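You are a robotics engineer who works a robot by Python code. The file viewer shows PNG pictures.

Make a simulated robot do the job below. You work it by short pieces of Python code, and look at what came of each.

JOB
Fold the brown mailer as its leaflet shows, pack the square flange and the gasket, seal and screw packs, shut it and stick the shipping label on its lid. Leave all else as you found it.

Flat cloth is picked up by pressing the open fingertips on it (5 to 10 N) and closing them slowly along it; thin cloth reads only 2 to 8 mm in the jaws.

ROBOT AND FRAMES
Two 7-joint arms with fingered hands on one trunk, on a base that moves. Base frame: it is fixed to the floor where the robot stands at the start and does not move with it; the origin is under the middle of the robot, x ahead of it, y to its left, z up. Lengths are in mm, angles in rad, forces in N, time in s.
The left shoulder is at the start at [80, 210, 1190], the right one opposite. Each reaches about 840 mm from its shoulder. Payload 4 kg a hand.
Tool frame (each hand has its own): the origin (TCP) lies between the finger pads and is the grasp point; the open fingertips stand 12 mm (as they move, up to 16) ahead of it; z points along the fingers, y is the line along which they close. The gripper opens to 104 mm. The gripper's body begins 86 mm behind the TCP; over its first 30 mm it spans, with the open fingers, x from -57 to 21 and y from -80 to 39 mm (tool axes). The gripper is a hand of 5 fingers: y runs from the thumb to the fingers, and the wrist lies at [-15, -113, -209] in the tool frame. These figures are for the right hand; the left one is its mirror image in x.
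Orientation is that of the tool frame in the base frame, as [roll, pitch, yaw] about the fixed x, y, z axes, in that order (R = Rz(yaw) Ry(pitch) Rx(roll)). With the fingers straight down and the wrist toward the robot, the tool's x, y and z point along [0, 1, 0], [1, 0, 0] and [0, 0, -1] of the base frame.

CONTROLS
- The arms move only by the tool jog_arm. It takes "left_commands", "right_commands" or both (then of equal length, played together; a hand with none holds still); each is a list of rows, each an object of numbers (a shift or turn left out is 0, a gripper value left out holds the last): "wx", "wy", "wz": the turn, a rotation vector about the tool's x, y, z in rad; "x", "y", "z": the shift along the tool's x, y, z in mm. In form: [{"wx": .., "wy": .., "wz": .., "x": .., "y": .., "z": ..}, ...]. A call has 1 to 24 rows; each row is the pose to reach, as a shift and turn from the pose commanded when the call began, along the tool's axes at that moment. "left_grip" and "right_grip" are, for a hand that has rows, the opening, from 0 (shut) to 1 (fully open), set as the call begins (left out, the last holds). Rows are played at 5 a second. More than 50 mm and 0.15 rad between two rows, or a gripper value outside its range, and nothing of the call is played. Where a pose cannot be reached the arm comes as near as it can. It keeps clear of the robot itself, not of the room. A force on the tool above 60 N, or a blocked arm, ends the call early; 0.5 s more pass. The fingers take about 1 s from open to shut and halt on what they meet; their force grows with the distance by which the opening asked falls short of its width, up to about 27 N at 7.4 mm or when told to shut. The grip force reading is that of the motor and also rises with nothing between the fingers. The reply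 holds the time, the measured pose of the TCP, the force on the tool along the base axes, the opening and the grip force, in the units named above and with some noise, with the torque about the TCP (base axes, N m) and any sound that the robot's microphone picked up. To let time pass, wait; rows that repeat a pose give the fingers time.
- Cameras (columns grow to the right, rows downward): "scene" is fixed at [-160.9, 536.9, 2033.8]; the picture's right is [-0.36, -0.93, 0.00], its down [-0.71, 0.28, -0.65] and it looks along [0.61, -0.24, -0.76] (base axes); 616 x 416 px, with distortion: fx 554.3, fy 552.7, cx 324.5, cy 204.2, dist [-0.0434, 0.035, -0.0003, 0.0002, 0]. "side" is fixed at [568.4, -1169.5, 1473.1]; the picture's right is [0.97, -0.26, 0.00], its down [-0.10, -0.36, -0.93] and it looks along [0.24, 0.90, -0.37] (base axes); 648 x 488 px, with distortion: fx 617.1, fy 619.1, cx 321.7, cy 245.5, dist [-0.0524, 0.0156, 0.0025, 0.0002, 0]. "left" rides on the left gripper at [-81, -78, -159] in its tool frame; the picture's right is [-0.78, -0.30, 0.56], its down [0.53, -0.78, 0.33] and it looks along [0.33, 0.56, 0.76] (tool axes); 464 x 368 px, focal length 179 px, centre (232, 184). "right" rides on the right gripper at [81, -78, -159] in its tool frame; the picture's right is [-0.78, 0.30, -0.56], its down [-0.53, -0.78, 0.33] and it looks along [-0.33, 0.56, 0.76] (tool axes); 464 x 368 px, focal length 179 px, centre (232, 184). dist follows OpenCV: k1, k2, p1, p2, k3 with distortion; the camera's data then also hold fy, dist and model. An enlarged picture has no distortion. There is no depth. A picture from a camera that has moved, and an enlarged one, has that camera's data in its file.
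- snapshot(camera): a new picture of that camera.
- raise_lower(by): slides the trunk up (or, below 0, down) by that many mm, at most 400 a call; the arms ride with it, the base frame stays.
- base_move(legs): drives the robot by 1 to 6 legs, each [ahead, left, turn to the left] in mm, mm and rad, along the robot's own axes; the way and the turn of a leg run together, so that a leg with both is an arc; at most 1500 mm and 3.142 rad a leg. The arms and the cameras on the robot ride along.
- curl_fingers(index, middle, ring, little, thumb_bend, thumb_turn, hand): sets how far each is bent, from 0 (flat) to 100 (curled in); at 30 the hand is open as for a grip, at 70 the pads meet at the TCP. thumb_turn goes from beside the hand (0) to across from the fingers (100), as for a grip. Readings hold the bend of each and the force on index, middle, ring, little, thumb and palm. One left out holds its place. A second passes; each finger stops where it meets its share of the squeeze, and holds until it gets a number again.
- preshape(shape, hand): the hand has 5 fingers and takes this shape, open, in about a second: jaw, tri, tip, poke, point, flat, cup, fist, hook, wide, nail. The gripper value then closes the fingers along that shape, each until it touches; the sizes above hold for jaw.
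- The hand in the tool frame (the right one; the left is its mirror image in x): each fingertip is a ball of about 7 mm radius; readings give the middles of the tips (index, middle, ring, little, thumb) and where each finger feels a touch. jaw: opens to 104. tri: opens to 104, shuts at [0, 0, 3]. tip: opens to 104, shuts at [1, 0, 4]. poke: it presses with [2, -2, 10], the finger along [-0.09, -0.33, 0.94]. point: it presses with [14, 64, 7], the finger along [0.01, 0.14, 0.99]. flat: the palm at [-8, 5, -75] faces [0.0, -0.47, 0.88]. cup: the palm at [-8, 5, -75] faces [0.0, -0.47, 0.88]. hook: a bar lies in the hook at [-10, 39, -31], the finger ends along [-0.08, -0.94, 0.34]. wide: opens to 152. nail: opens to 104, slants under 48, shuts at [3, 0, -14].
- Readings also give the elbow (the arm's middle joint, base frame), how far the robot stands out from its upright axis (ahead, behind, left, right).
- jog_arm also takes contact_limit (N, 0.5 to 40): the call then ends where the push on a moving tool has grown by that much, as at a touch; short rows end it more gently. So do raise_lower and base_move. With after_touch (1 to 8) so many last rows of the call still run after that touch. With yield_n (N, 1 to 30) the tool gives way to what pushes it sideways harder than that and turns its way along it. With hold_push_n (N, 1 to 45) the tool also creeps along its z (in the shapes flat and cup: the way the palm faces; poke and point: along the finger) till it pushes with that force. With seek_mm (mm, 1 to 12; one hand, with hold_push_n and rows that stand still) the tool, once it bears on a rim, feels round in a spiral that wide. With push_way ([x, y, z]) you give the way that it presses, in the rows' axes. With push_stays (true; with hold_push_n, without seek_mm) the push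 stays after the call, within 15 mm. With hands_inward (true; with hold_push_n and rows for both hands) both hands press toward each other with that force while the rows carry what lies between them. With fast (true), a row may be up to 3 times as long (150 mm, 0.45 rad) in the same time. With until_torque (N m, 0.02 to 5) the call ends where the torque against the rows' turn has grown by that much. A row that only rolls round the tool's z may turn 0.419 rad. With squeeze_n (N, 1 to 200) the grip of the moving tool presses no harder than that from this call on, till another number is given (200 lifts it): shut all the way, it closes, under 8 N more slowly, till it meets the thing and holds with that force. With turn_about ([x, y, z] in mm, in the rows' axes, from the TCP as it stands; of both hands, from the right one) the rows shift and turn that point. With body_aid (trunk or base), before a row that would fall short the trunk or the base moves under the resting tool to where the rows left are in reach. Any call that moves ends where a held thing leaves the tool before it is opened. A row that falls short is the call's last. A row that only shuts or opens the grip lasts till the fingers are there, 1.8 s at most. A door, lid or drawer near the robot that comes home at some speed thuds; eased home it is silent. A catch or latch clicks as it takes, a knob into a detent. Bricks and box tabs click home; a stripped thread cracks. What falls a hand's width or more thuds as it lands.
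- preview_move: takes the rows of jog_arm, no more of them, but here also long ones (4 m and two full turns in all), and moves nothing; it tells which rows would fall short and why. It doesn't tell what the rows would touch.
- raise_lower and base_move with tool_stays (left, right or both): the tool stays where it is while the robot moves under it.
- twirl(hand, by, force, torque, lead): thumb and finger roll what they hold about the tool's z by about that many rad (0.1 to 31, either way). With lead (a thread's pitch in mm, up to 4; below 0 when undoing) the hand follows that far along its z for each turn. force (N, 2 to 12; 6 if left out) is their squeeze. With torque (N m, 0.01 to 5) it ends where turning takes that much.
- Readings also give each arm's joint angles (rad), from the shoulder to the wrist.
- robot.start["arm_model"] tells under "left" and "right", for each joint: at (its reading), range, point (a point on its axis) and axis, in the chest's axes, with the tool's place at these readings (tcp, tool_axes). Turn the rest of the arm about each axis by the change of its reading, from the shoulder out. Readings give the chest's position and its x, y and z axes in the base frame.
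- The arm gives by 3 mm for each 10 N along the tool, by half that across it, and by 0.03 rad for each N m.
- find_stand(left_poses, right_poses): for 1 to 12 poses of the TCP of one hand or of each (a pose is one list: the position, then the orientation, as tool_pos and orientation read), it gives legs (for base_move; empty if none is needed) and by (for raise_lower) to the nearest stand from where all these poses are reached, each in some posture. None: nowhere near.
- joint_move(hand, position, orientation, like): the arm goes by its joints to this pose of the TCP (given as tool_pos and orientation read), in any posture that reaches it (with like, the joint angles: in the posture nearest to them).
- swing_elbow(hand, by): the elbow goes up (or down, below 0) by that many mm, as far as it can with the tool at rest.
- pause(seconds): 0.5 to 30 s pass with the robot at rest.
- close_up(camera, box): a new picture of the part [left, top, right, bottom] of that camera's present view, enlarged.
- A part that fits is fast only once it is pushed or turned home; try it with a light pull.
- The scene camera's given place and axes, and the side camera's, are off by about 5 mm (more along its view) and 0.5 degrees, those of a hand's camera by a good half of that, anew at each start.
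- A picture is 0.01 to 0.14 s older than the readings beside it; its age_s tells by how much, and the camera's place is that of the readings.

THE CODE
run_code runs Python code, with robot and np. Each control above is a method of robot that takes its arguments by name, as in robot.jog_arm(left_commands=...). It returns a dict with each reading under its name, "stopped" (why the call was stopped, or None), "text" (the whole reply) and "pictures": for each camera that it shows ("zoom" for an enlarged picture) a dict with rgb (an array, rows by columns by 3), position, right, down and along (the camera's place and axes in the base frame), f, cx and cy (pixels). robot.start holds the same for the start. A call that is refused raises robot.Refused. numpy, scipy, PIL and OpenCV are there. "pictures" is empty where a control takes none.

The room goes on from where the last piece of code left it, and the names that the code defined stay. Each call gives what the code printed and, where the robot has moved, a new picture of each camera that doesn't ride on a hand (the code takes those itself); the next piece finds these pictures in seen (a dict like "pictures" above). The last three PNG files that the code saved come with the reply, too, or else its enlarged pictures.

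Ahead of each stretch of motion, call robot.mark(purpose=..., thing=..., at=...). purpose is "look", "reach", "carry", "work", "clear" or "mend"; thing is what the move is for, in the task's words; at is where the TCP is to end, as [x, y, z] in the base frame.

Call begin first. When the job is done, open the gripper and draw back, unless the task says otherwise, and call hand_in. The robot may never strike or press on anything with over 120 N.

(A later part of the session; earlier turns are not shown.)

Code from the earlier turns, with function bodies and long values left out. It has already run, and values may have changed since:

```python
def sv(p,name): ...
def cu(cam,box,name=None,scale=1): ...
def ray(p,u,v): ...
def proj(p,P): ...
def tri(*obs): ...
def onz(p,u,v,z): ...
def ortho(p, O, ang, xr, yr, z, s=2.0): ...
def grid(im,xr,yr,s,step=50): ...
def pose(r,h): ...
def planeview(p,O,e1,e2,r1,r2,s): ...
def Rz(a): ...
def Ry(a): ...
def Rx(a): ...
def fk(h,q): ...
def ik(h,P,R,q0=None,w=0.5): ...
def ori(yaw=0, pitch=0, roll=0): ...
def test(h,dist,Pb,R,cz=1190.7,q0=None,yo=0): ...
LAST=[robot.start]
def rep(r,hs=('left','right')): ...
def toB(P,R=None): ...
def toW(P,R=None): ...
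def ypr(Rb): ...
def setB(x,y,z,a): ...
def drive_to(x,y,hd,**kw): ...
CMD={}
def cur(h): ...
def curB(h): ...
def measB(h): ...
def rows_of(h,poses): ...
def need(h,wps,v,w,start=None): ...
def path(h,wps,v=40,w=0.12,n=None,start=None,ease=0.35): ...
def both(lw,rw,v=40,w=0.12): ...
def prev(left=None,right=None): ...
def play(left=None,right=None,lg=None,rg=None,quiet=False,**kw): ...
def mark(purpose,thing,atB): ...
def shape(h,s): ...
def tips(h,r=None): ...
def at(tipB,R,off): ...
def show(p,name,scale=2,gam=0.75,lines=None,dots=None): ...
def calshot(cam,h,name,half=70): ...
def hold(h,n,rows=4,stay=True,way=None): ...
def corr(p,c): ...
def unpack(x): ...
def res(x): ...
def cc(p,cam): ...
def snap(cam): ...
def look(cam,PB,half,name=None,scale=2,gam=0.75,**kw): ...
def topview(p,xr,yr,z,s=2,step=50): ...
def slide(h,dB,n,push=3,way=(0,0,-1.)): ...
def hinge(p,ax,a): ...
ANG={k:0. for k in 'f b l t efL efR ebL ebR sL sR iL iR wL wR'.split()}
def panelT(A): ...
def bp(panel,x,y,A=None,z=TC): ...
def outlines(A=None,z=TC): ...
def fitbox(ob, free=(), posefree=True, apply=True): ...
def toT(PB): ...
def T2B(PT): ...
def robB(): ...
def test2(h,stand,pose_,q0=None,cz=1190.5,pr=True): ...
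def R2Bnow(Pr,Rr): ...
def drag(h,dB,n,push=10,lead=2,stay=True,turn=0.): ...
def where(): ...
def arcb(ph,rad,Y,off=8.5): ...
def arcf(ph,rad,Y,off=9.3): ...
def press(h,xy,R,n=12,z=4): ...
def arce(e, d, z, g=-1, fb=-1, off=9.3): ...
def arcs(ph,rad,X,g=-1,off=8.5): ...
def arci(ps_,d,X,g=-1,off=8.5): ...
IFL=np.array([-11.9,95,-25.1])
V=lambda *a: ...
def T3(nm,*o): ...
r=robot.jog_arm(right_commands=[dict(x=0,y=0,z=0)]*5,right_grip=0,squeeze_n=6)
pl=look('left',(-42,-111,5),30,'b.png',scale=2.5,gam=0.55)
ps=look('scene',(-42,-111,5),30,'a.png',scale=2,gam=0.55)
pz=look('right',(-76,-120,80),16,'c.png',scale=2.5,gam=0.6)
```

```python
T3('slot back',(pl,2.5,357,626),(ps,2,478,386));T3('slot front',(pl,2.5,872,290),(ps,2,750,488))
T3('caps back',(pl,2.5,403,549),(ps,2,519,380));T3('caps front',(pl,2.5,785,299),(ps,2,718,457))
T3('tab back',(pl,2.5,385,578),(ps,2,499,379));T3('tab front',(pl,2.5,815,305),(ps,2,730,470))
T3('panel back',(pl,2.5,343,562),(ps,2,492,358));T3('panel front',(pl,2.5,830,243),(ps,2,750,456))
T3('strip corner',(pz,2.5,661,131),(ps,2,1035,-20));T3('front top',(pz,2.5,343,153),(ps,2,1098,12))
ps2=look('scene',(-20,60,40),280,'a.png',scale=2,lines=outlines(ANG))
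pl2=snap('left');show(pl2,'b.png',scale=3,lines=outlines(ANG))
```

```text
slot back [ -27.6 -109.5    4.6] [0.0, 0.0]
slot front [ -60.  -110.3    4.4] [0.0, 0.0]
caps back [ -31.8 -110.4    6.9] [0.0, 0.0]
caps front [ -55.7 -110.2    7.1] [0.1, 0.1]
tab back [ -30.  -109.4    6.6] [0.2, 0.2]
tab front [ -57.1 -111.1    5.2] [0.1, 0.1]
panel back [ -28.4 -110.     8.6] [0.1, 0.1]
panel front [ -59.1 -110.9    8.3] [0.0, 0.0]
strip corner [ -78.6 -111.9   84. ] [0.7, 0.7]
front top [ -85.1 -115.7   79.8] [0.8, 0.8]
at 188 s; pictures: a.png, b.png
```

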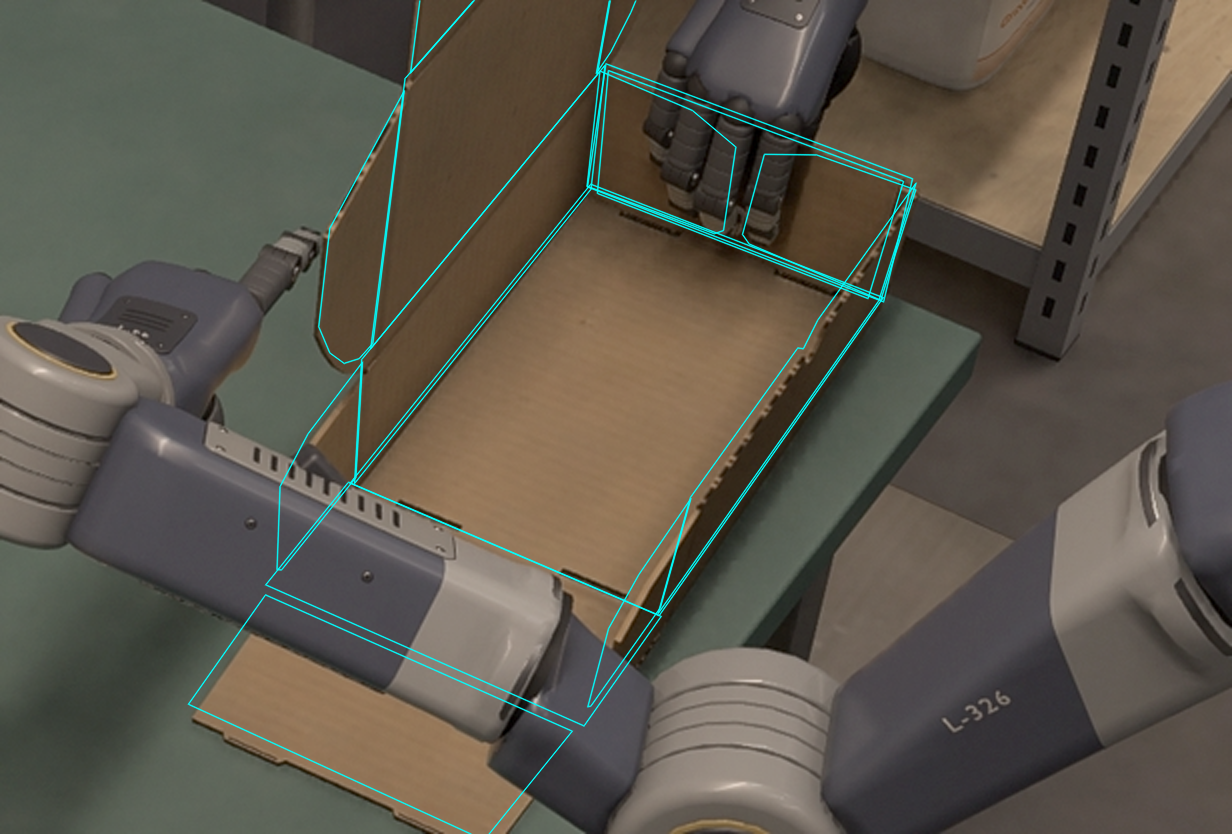

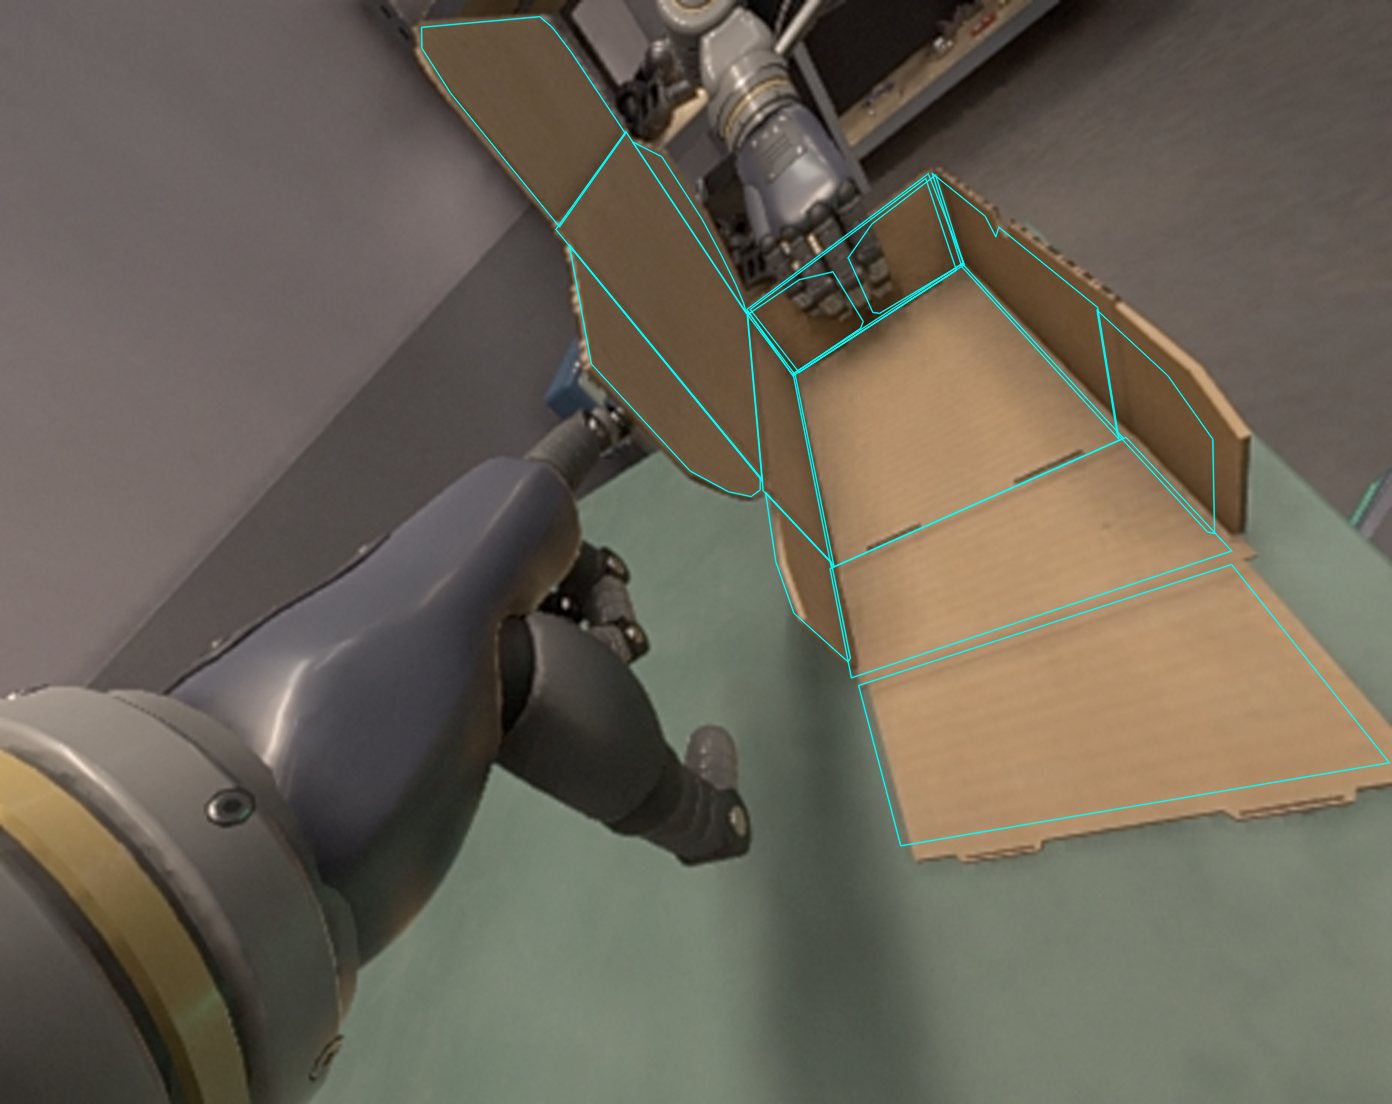

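```python
ob=[(ps2,2,'iL',73,283.6,2.6,193,718),
(pl2,3,'iL',73,283.6,2.6,914,859),(pl2,3,'sL',-80,202.5,2.6,1256,554),
(ps2,2,'f',-146,0,1.3,806,358),(ps2,2,'f',-155.4,-123,1.3,914,193),(ps2,2,'f',-155.4,123,1.3,693,517),
(pl2,3,'f',-146,0,1.3,1003,233),(pl2,3,'efL',-138,196.5,1.3,1245,436),
(ps2,2,'b',156,123,1.3,364,374),(pl2,3,'b',156,123,2.6,765,490),
(pl2,3,'l',311,114.5,2.6,556,231),
(ps,2,'base',-26,-117,2.6,478,386),(ps,2,'base',-58.5,-117,2.6,750,488)]
fitbox(ob,free=('f','b','l','efL'))
where();print(measB('right')[0],tips('right'),tips('left')[0],ypr(measB('left')[1]),ypr(measB('right')[1]))
show(ps2,'a.png',lines=outlines(ANG));show(pl2,'b.png',scale=3,lines=outlines(ANG))
```

```text
shift [-2.47  5.52] turn 0.59 {'f': np.float64(87.0), 'b': np.float64(89.8), 'l': np.float64(0.0), 'efL': np.float64(-0.7)} res [0.7 1.3 0.5 0.6 1.7 4.3 1.3 0.4 1.3 4.4 0.5 0.3 0.3]
box in table frame [118.5 141.9   0. ] yaw vs table 3.5 corner in B [-127. -134.    0.] robot (array([-482.93,   59.46]), np.float64(-5.899660050431969))
[ -11.24 -121.22   33.1 ] [[ -17.67 -111.17   30.14]
 [   0.14 -109.4    30.09]
 [  17.25 -109.53   34.33]
 [  30.87 -111.65   44.89]
 [ -12.22 -132.51   32.48]] [ 97.66 158.97 170.67] [-80.45  18.25   0.06] [89.58  0.09  0.17]
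at 188 s; pictures: a.png, b.png
```

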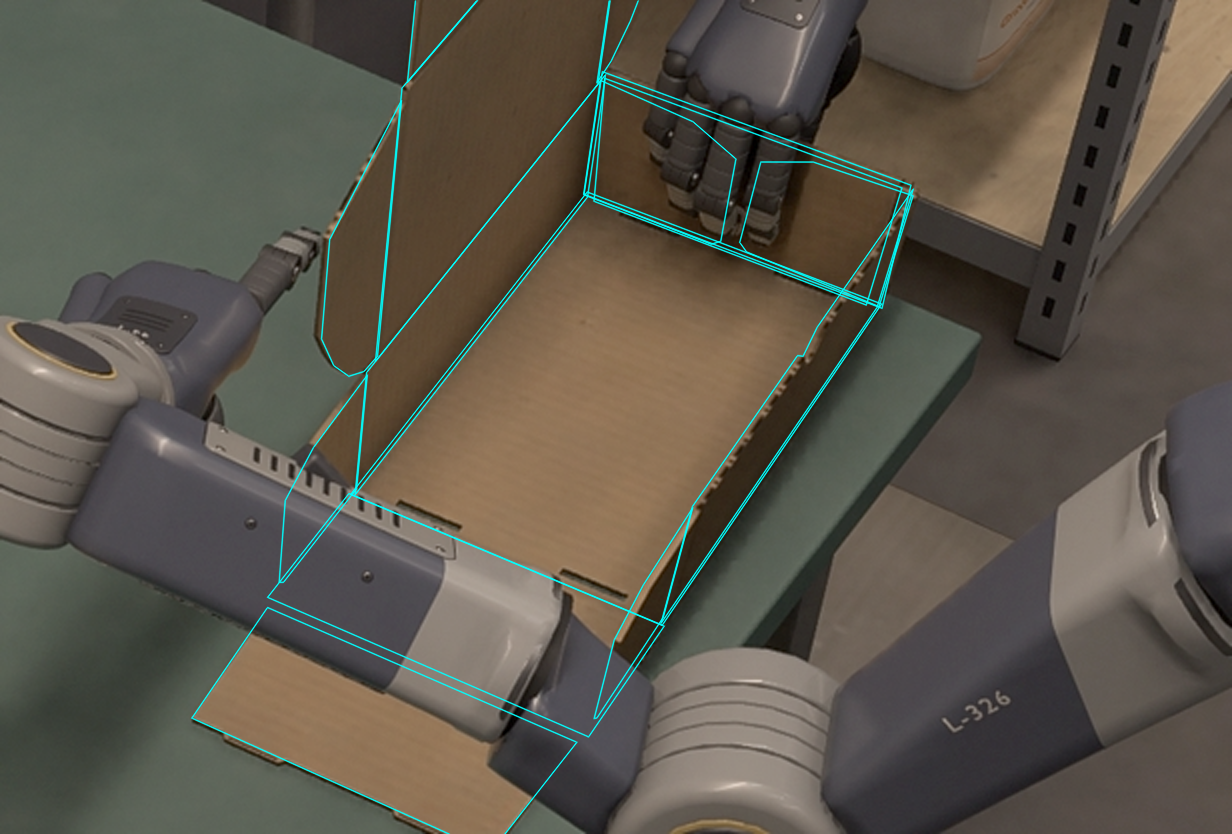

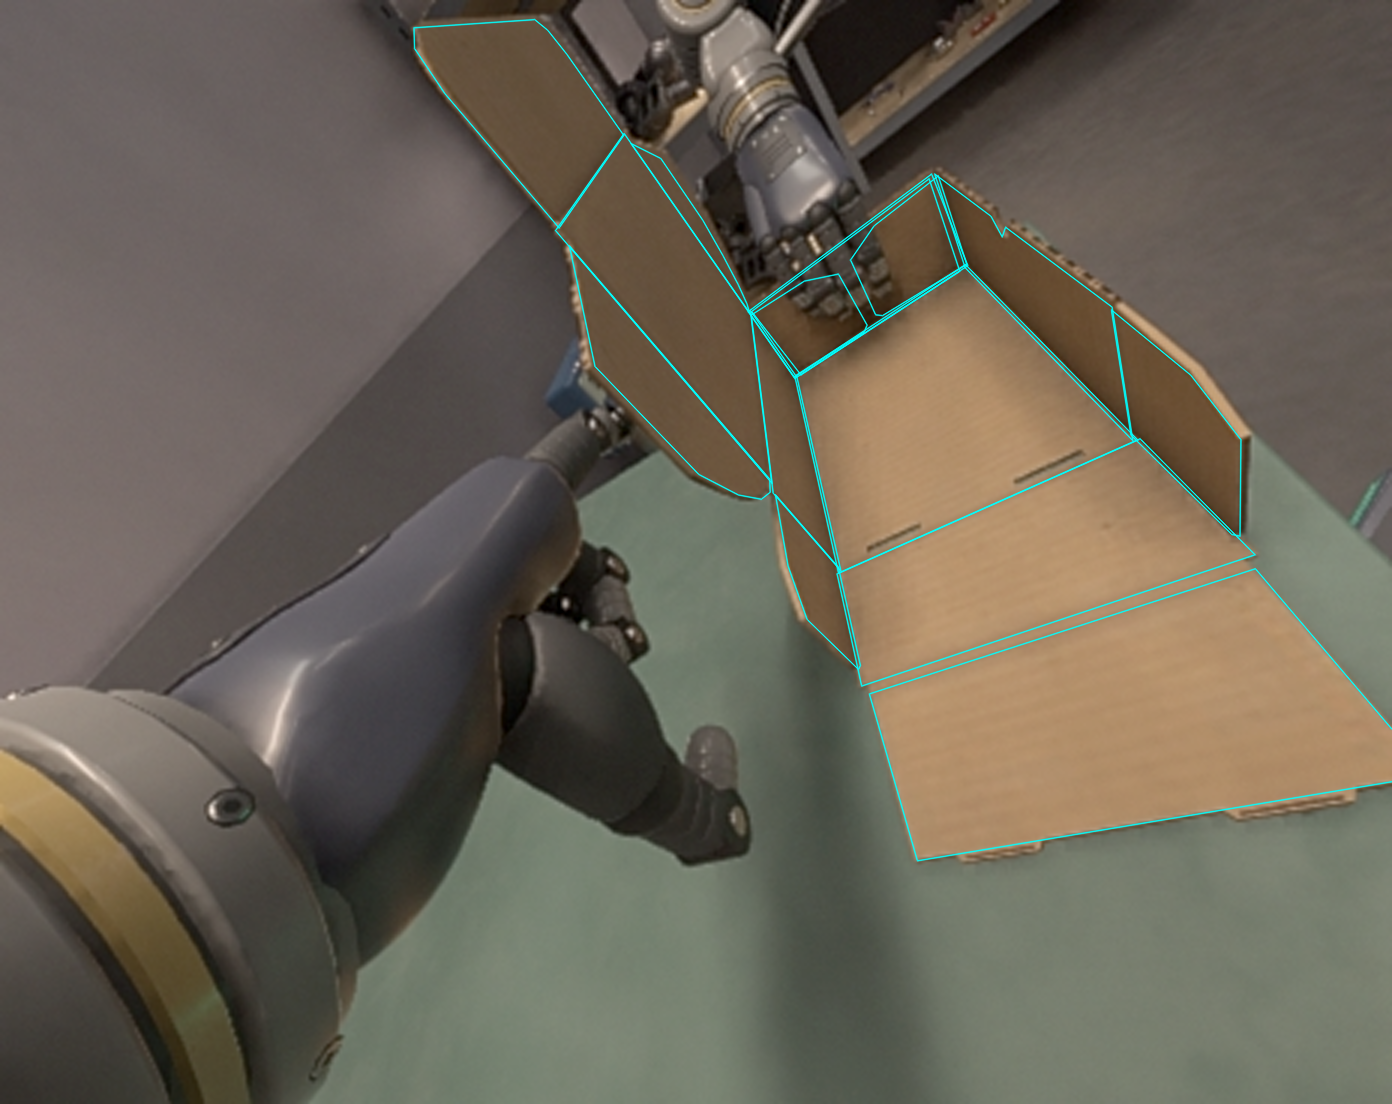

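```python
CMD['right']=toW(V(-12.8,-124.4,31),ori(89.4,0))
print(IFL,curB('left')[0],measB('left')[0])
RB=ori(-70,3,-4);RF=ori(-88,3,-4)
w1=[at(V(108,172,135),ori(-76,12,-2),IFL),at(V(104,183,65),RB,IFL),at(V(100,184,36),RB,IFL)]
es=np.linspace(5,131,9)
w2=[at(arce(e,58-8*(e/131),35,1,1,off=7),RB,IFL) for e in es]
L1=path('left',w1,v=32)
L2=path('left',w2,v=14,start=w1[-1])
print(len(L1),len(L2));prev(left=(L1+L2)[:24])
w3=[at(V(24,135,36),RB,IFL),at(V(-20,205,38),ori(-80,3,-4),IFL),at(V(-80,216,38),RF,IFL),at(V(-98,200,37),RF,IFL),at(V(-97,182,36),RF,IFL)]
w4=[at(arce(e,58-8*(e/131),35,1,-1,off=6),RF,IFL) for e in es]
prev(left=[w1[-1],w2[4],w2[-1]]+w3+w4)
q=None
for p in [w1[-1],w2[4],w2[-1]]+w3+w4[::2]:
    q=test2('left',(*robB()[0],robB()[1]),p,q if q is not None else np.array(LAST[0]['left_joint angles']))
```

```text
[-11.9  95.  -25.1] [ 93.95 242.31 116.77] [ 94.65 242.69 117.6 ]
5 12
preview: every row is in reach
left fingertips at the last pose, as now bent (base frame): [[915.0, -111.0, 835.0], [843.0, -37.0, 850.0], [849.0, -22.0, 857.0], [854.0, -11.0, 863.0], [813.0, -32.0, 814.0]]
preview: every row is in reach
left fingertips at the last pose, as now bent (base frame): [[856.0, -157.0, 835.0], [810.0, -64.0, 850.0], [821.0, -51.0, 856.0], [829.0, -43.0, 863.0], [784.0, -49.0, 814.0]]
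left [ 78. 275.   5.] q [ 0.55  0.7  -0.27  1.02  0.87 -1.64 -1.35] err 0.0 0.000 elbow [-226.  341.  149.] wrist [ 63. 402. 207.]
left [  9. 240.   4.] q [ 0.58  0.45 -0.28  1.39  0.83 -1.71 -1.24] err 0.0 0.000 elbow [-287.  316.  112.] wrist [ -5. 367. 206.]
left [ 14. 186.   4.] q [ 0.47  0.43 -0.32  1.42  0.82 -1.63 -1.13] err 0.0 0.000 elbow [-285.  304.  110.] wrist [ -0. 313. 206.]
left [  2. 226.   5.] q [ 0.56  0.41 -0.29  1.44  0.82 -1.71 -1.21] err 0.0 0.000 elbow [-294.  310.  108.] wrist [-13. 353. 207.]
left [-26. 299.   7.] q [ 0.72  0.47 -0.27  1.36  0.85 -1.92 -1.49] err 0.0 0.000 elbow [-289.  334.  115.] wrist [-19. 426. 209.]
left [-73. 310.   7.] q [ 0.97  0.43 -0.53  1.46  0.95 -2.01 -1.57] err 0.0 0.000 elbow [-320.  351.  112.] wrist [-48. 435. 209.]
left [-91. 294.   6.] q [ 1.04  0.37 -0.61  1.55  0.95 -2.01 -1.54] err 0.0 0.000 elbow [-338.  341.  105.] wrist [-66. 419. 208.]
left [-90. 276.   5.] q [ 1.01  0.35 -0.63  1.58  0.94 -1.98 -1.5 ] err 0.0 0.000 elbow [-339.  335.  103.] wrist [-65. 401. 207.]
left [-73. 274.   4.] q [ 0.96  0.4  -0.62  1.52  0.97 -1.94 -1.49] err 0.0 0.000 elbow [-327.  344.  108.] wrist [-48. 399. 206.]
left [-44. 264.   4.] q [ 0.88  0.48 -0.62  1.42  1.   -1.87 -1.45] err 0.0 0.000 elbow [-304.  354.  117.] wrist [-19. 389. 206.]
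left [-24. 242.   4.] q [ 0.79  0.52 -0.62  1.36  1.02 -1.81 -1.41] err 0.0 0.000 elbow [-288.  354.  122.] wrist [  1. 367. 206.]
left [-20. 213.   4.] q [ 0.73  0.51 -0.64  1.37  1.02 -1.76 -1.35] err 0.0 0.000 elbow [-283.  348.  122.] wrist [  5. 338. 206.]
left [-30. 188.   4.] q [ 0.7   0.47 -0.66  1.44  1.   -1.74 -1.29] err 0.0 0.000 elbow [-291.  338.  116.] wrist [ -5. 313. 206.]
at 188 s; pictures: scene, side
```

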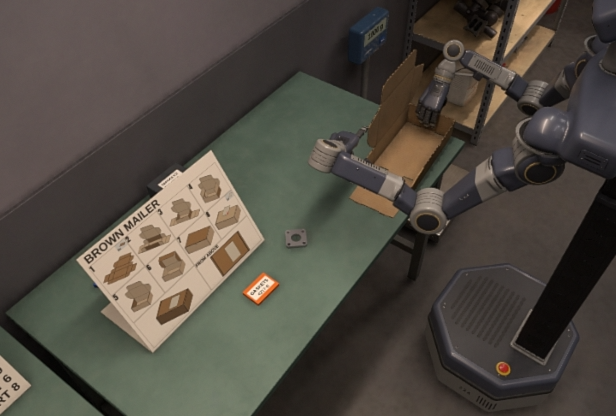

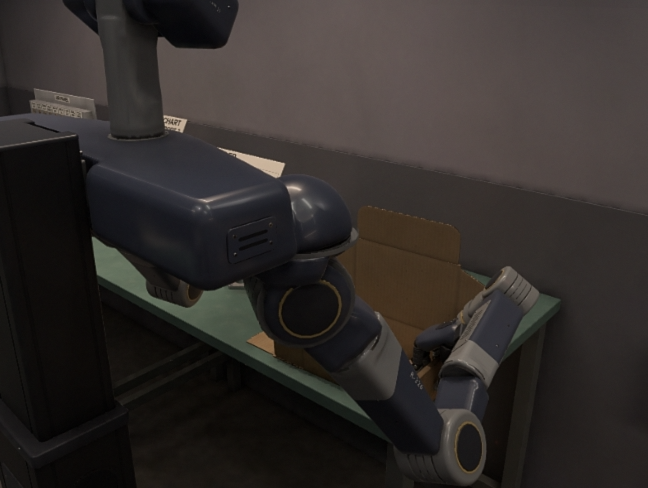

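```python
mark('reach','left back ear of the mailer',w1[-1][0])
L1=path('left',w1,v=26)
RH=(V(-11.5,-121.5,27),ori(89.5,0))
R1=path('right',[(V(-11.5,-121.5,31),RH[1]),RH],n=len(L1))
r=play(left=L1,right=R1,rg=0,squeeze_n=20)
print(tips('left')[0])
mark('work','left back ear of the mailer',w2[-1][0])
r=play(left=path('left',w2,v=14))
print(tips('left')[0])
ANG['ebL']=128
ps=look('scene',(0,60,40),250,'a.png',scale=2,lines=outlines(ANG))
pr=snap('right');show(pr,'c.png',scale=3,lines=outlines(ANG))
```

```text
t 190.6 stopped: None
  left B [ 78.3 275.    7.2] ypr [-70.2   3.4  -4.2] F [-0.1 -0.1 -0.9] w 116.5 gf 0.0 ff [0.0, 0.1, 0.0, 0.1, 0.0, 0.1]
  right B [ -10.9 -120.8   33.1] ypr [89.6 -0.  -0.2] F [-1.7 -2.4 12. ] w 9.1 gf 20.1 ff [9.9, 4.8, 0.9, 1.2, 18.9, 0.0]
[101.61 183.66  37.97]
t 193.5 stopped: None
  left B [ 14.4 185.5   4.4] ypr [-70.2   3.5  -4.1] F [-0.6  0.4  0. ] w 113.1 gf 0.9 ff [1.0, 0.0, 0.0, 0.0, 0.0, 0.0]
[30.19 93.17 32.37]
at 194 s; pictures: scene, side, a.png, c.png
```

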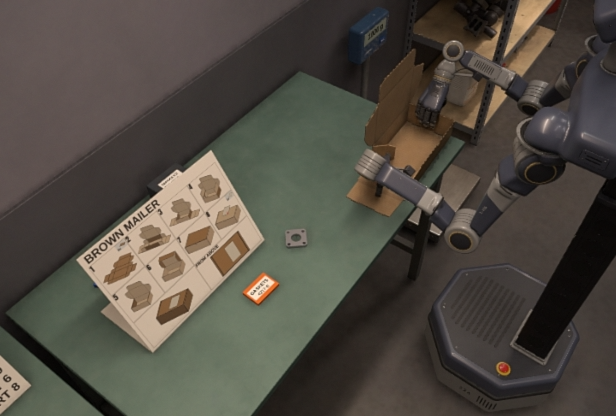

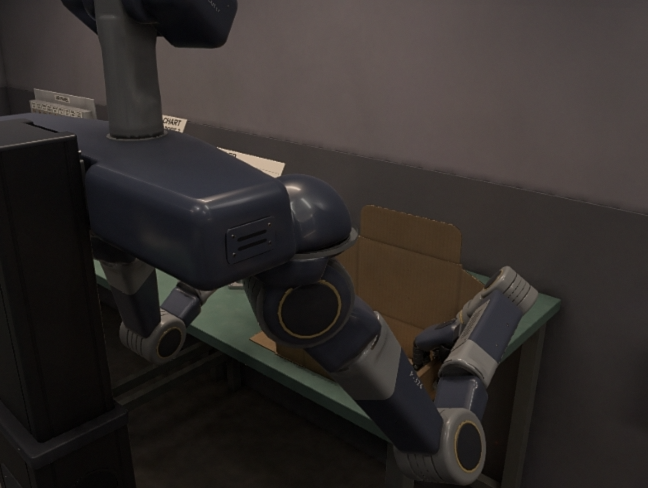

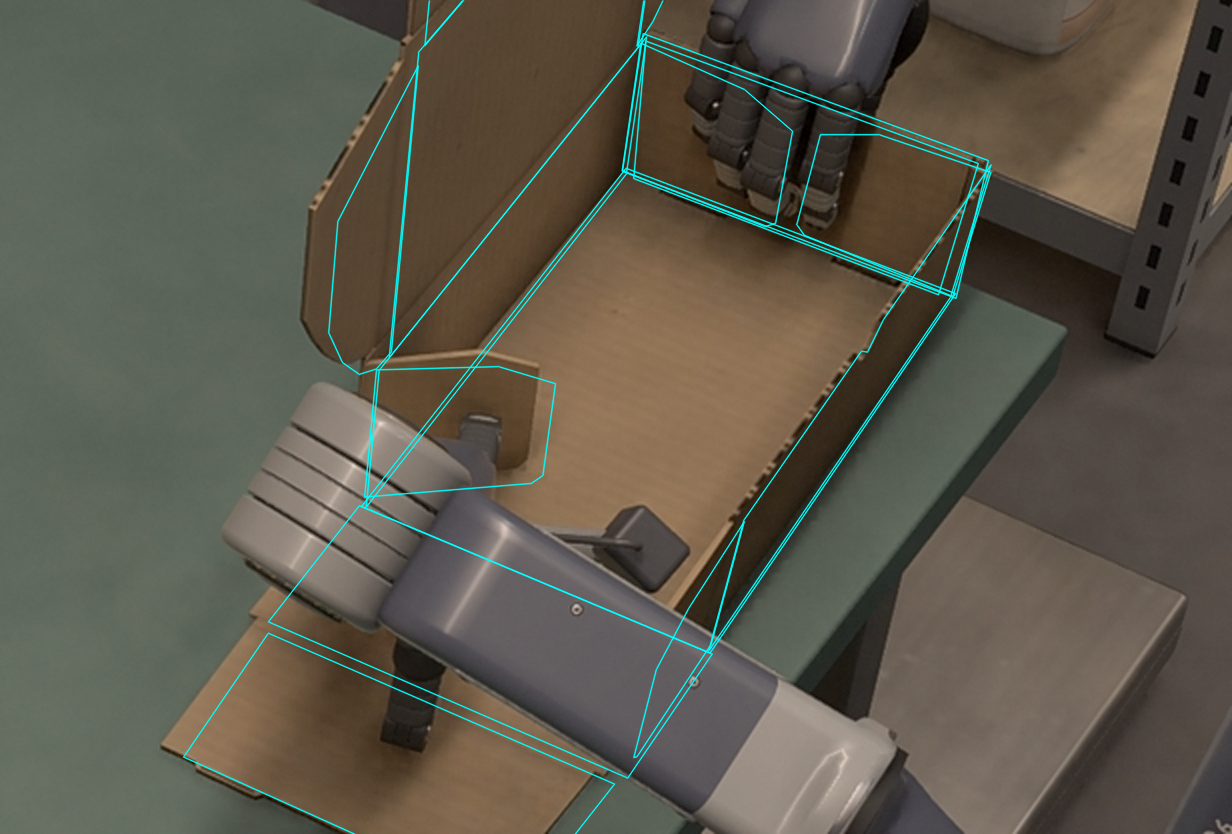

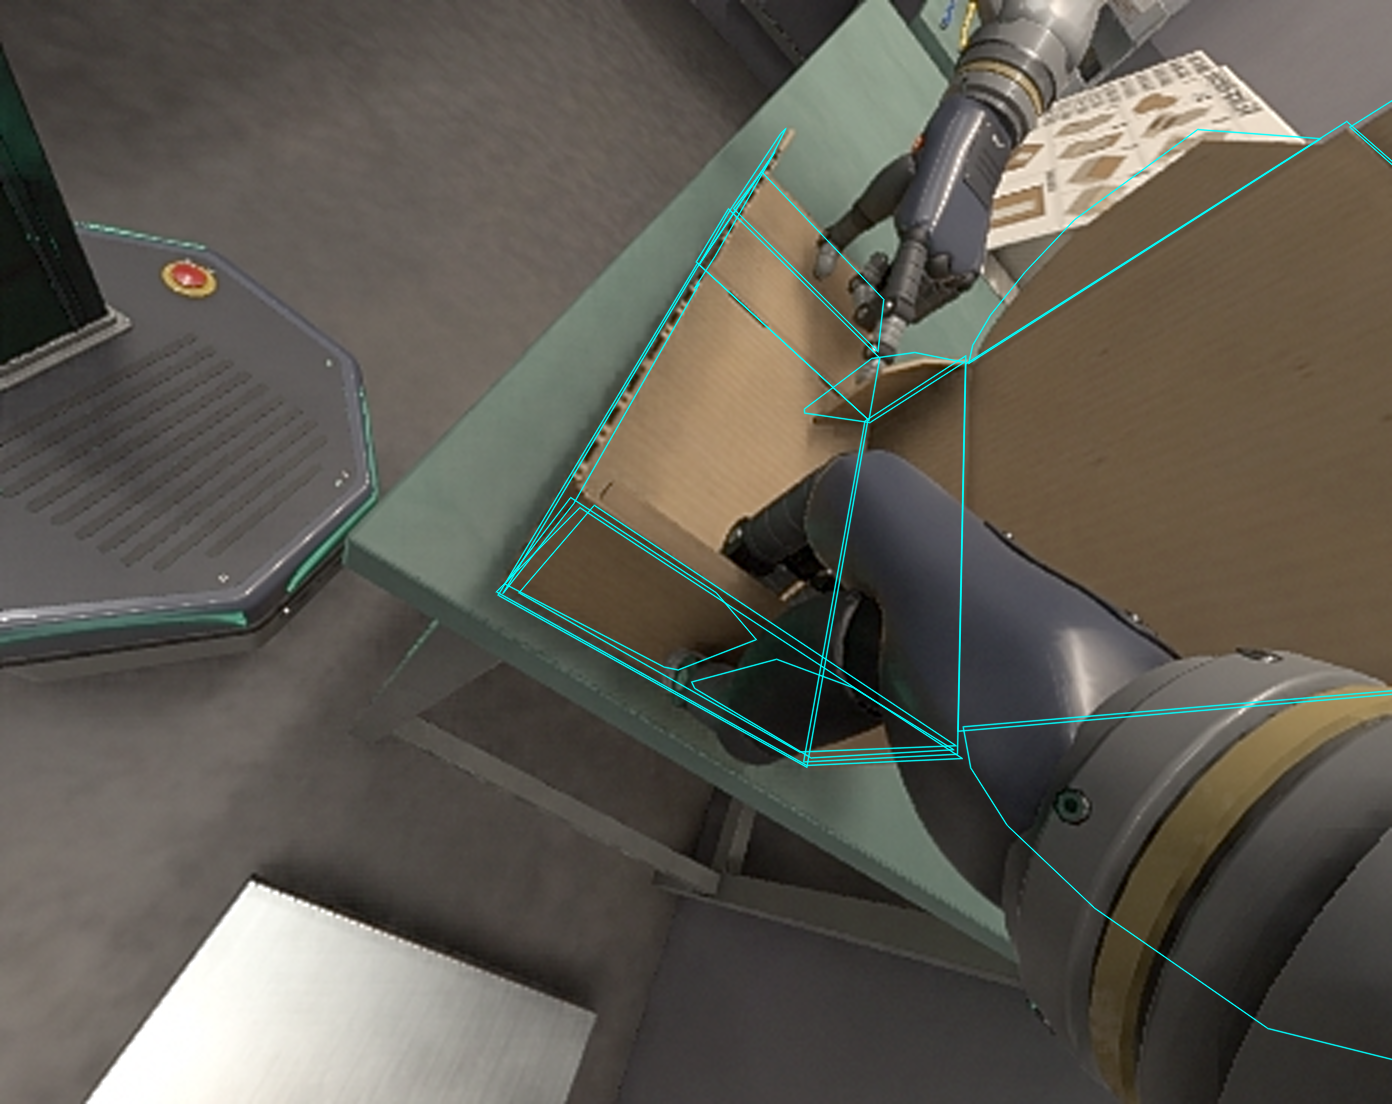

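```python
mark('reach','left front ear of the mailer',w3[-1][0])
r=play(left=path('left',w3,v=28))
ANG['ebL']=91
ps=look('scene',(0,40,40),270,'a.png',scale=2,lines=outlines(ANG))
pr=snap('right');show(pr,'c.png',scale=3,lines=outlines(ANG))
pl=snap('left');show(pl,'b.png',scale=3,lines=outlines(ANG))
```

```text
t 196.5 stopped: None
  left B [-88.9 276.2   5.1] ypr [-87.9   3.5  -3.7] F [-0.3  0.1  0.6] w 116.0 gf 0.0 ff [0.1, 0.1, 0.0, 0.1, 0.0, 0.0]
at 196 s; pictures: scene, side, a.png, c.png, b.png
```

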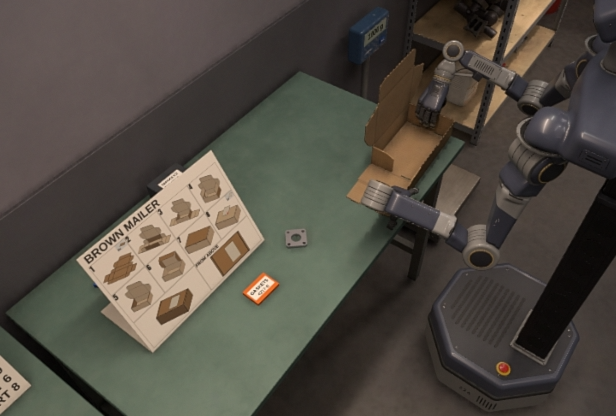

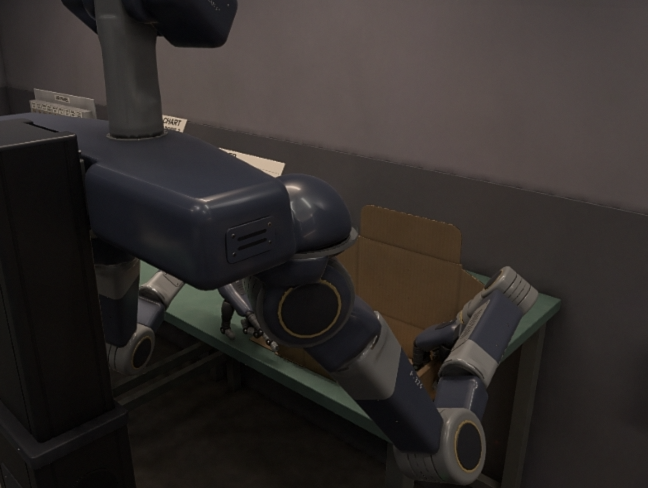

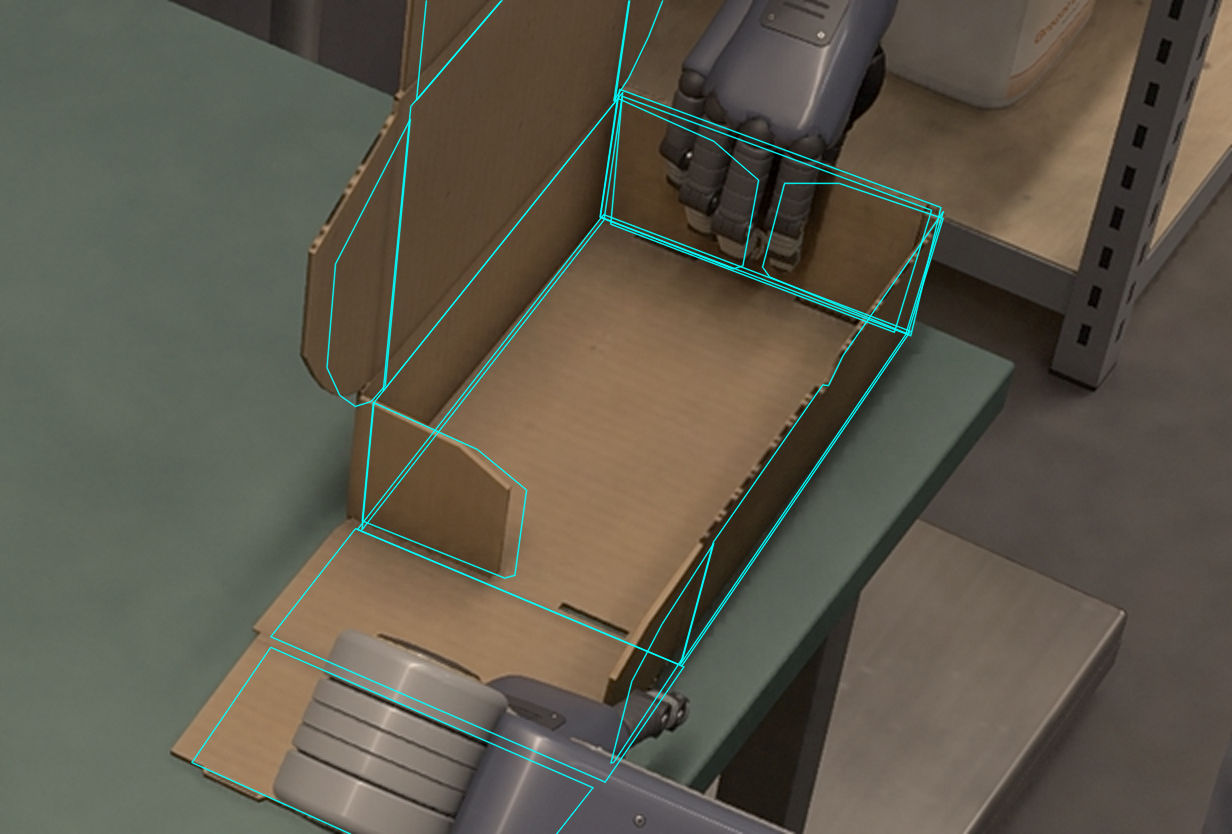

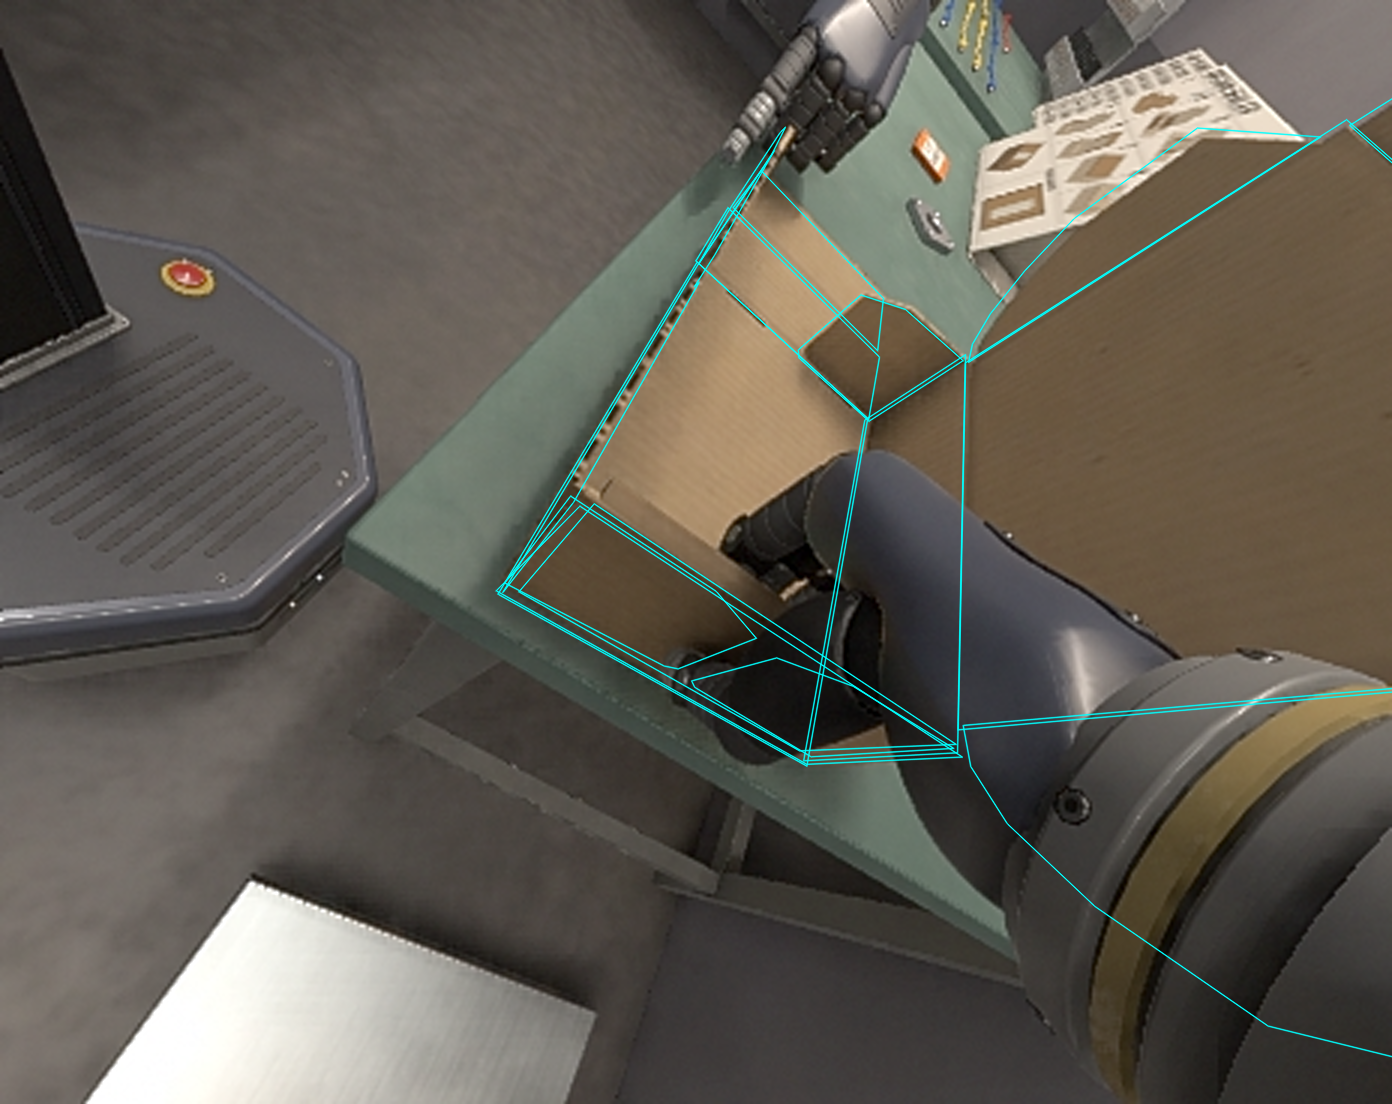

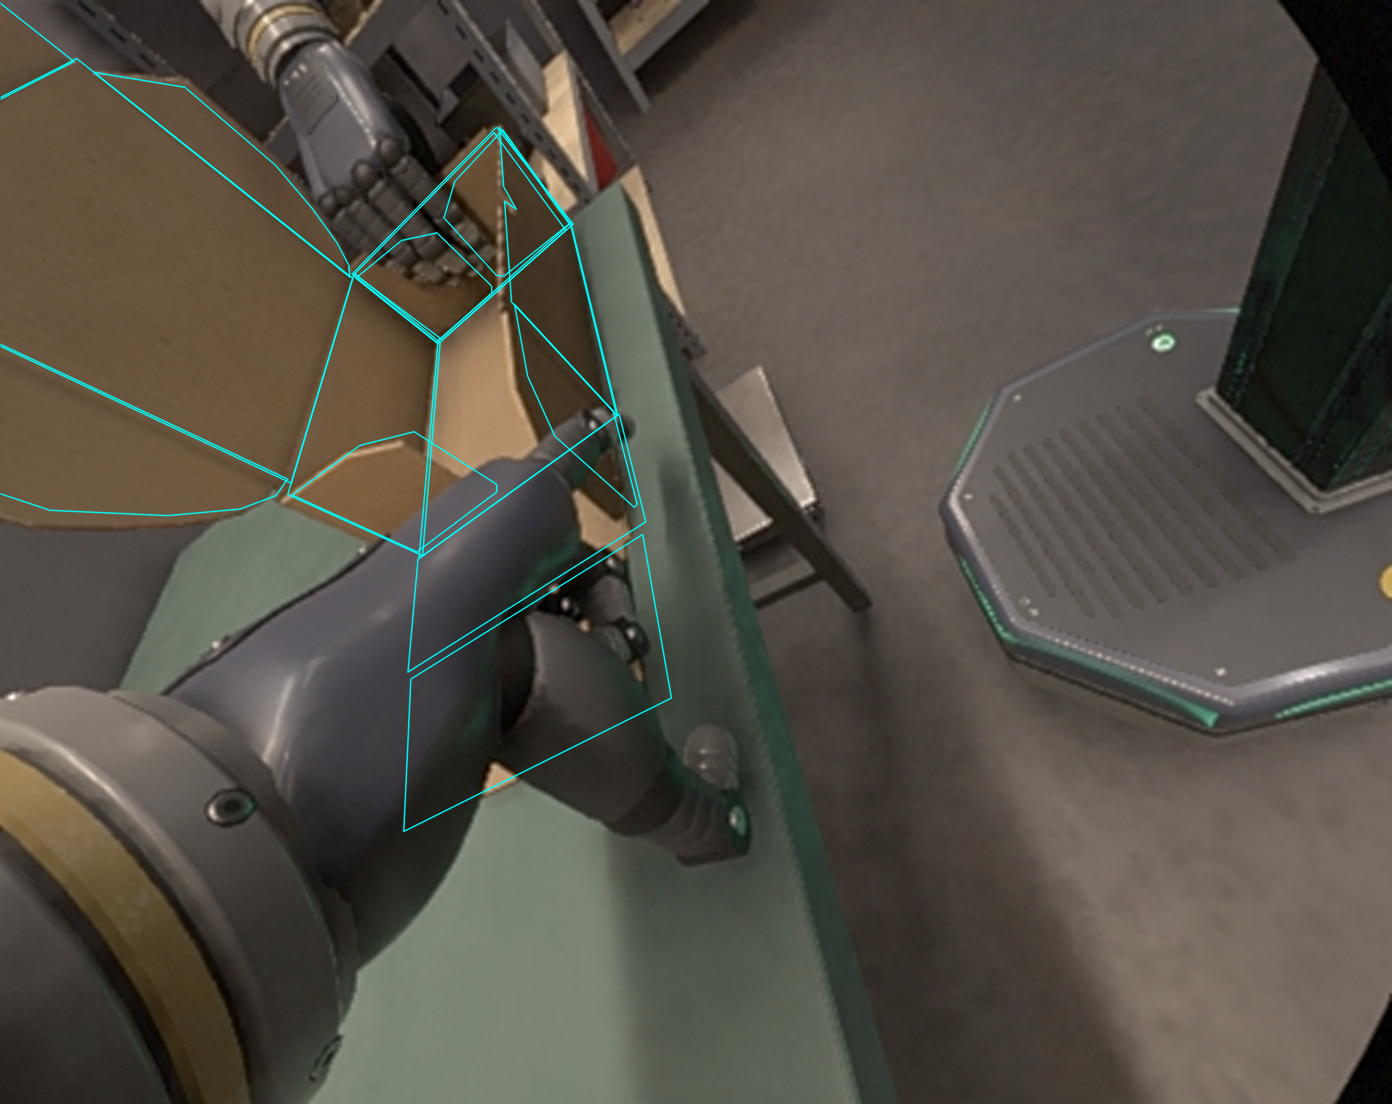

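```python
ob=[(ps,2,'iL',73,283.6,2.6,171,753),(ps,2,'sL',80,202.5,2.6,253,630),(ps,2,'f',-146,0,1.3,824,388),(ps,2,'ebL',138,196.5,1.3,510,488),(ps,2,'b',156,123,1.3,361,396),(ps,2,'efL',-138,196.5,1.3,614,680),(ps,2,'f',-155.4,-123,1.3,941,209),(ps,2,'base',-26,-117,2.6,794,300),(ps,2,'f',-155.4,123,1.3,703,543),(pl,3,'ebL',138,196.5,1.3,402,443),(pl,3,'f',-155.4,123,1.3,503,313)]
fitbox(ob,free=('f','b','ebL','efL'))
mark('work','left front ear of the mailer',w4[-1][0])
es=np.linspace(3,132,9)
w4=[at(arce(e,58-8*(e/131),35,1,-1,off=6),RF,IFL) for e in es]
r=play(left=path('left',w4,v=14))
print(tips('left')[0])
ANG['efL']=130
ps=look('scene',(0,40,40),270,'a.png',scale=2,lines=outlines(ANG))
pr=snap('right');show(pr,'c.png',scale=3,lines=outlines(ANG))
```

```text
shift [3.98 1.23] turn -1.11 {'f': np.float64(86.3), 'b': np.float64(89.6), 'ebL': np.float64(90.3), 'efL': np.float64(-0.3)} res [0.6 0.9 1.1 0.5 1.5 0.3 2.9 0.8 0.9 1.1 1. ]
t 199.3 stopped: None
  left B [-30.4 185.8   4. ] ypr [-87.6   3.4  -4. ] F [ 1.9 -0.   1.1] w 123.3 gf 1.1 ff [1.9, 0.0, 0.0, 0.1, 0.1, 0.1]
[-30.92  85.86  43.  ]
at 199 s; pictures: scene, side, a.png, c.png
```

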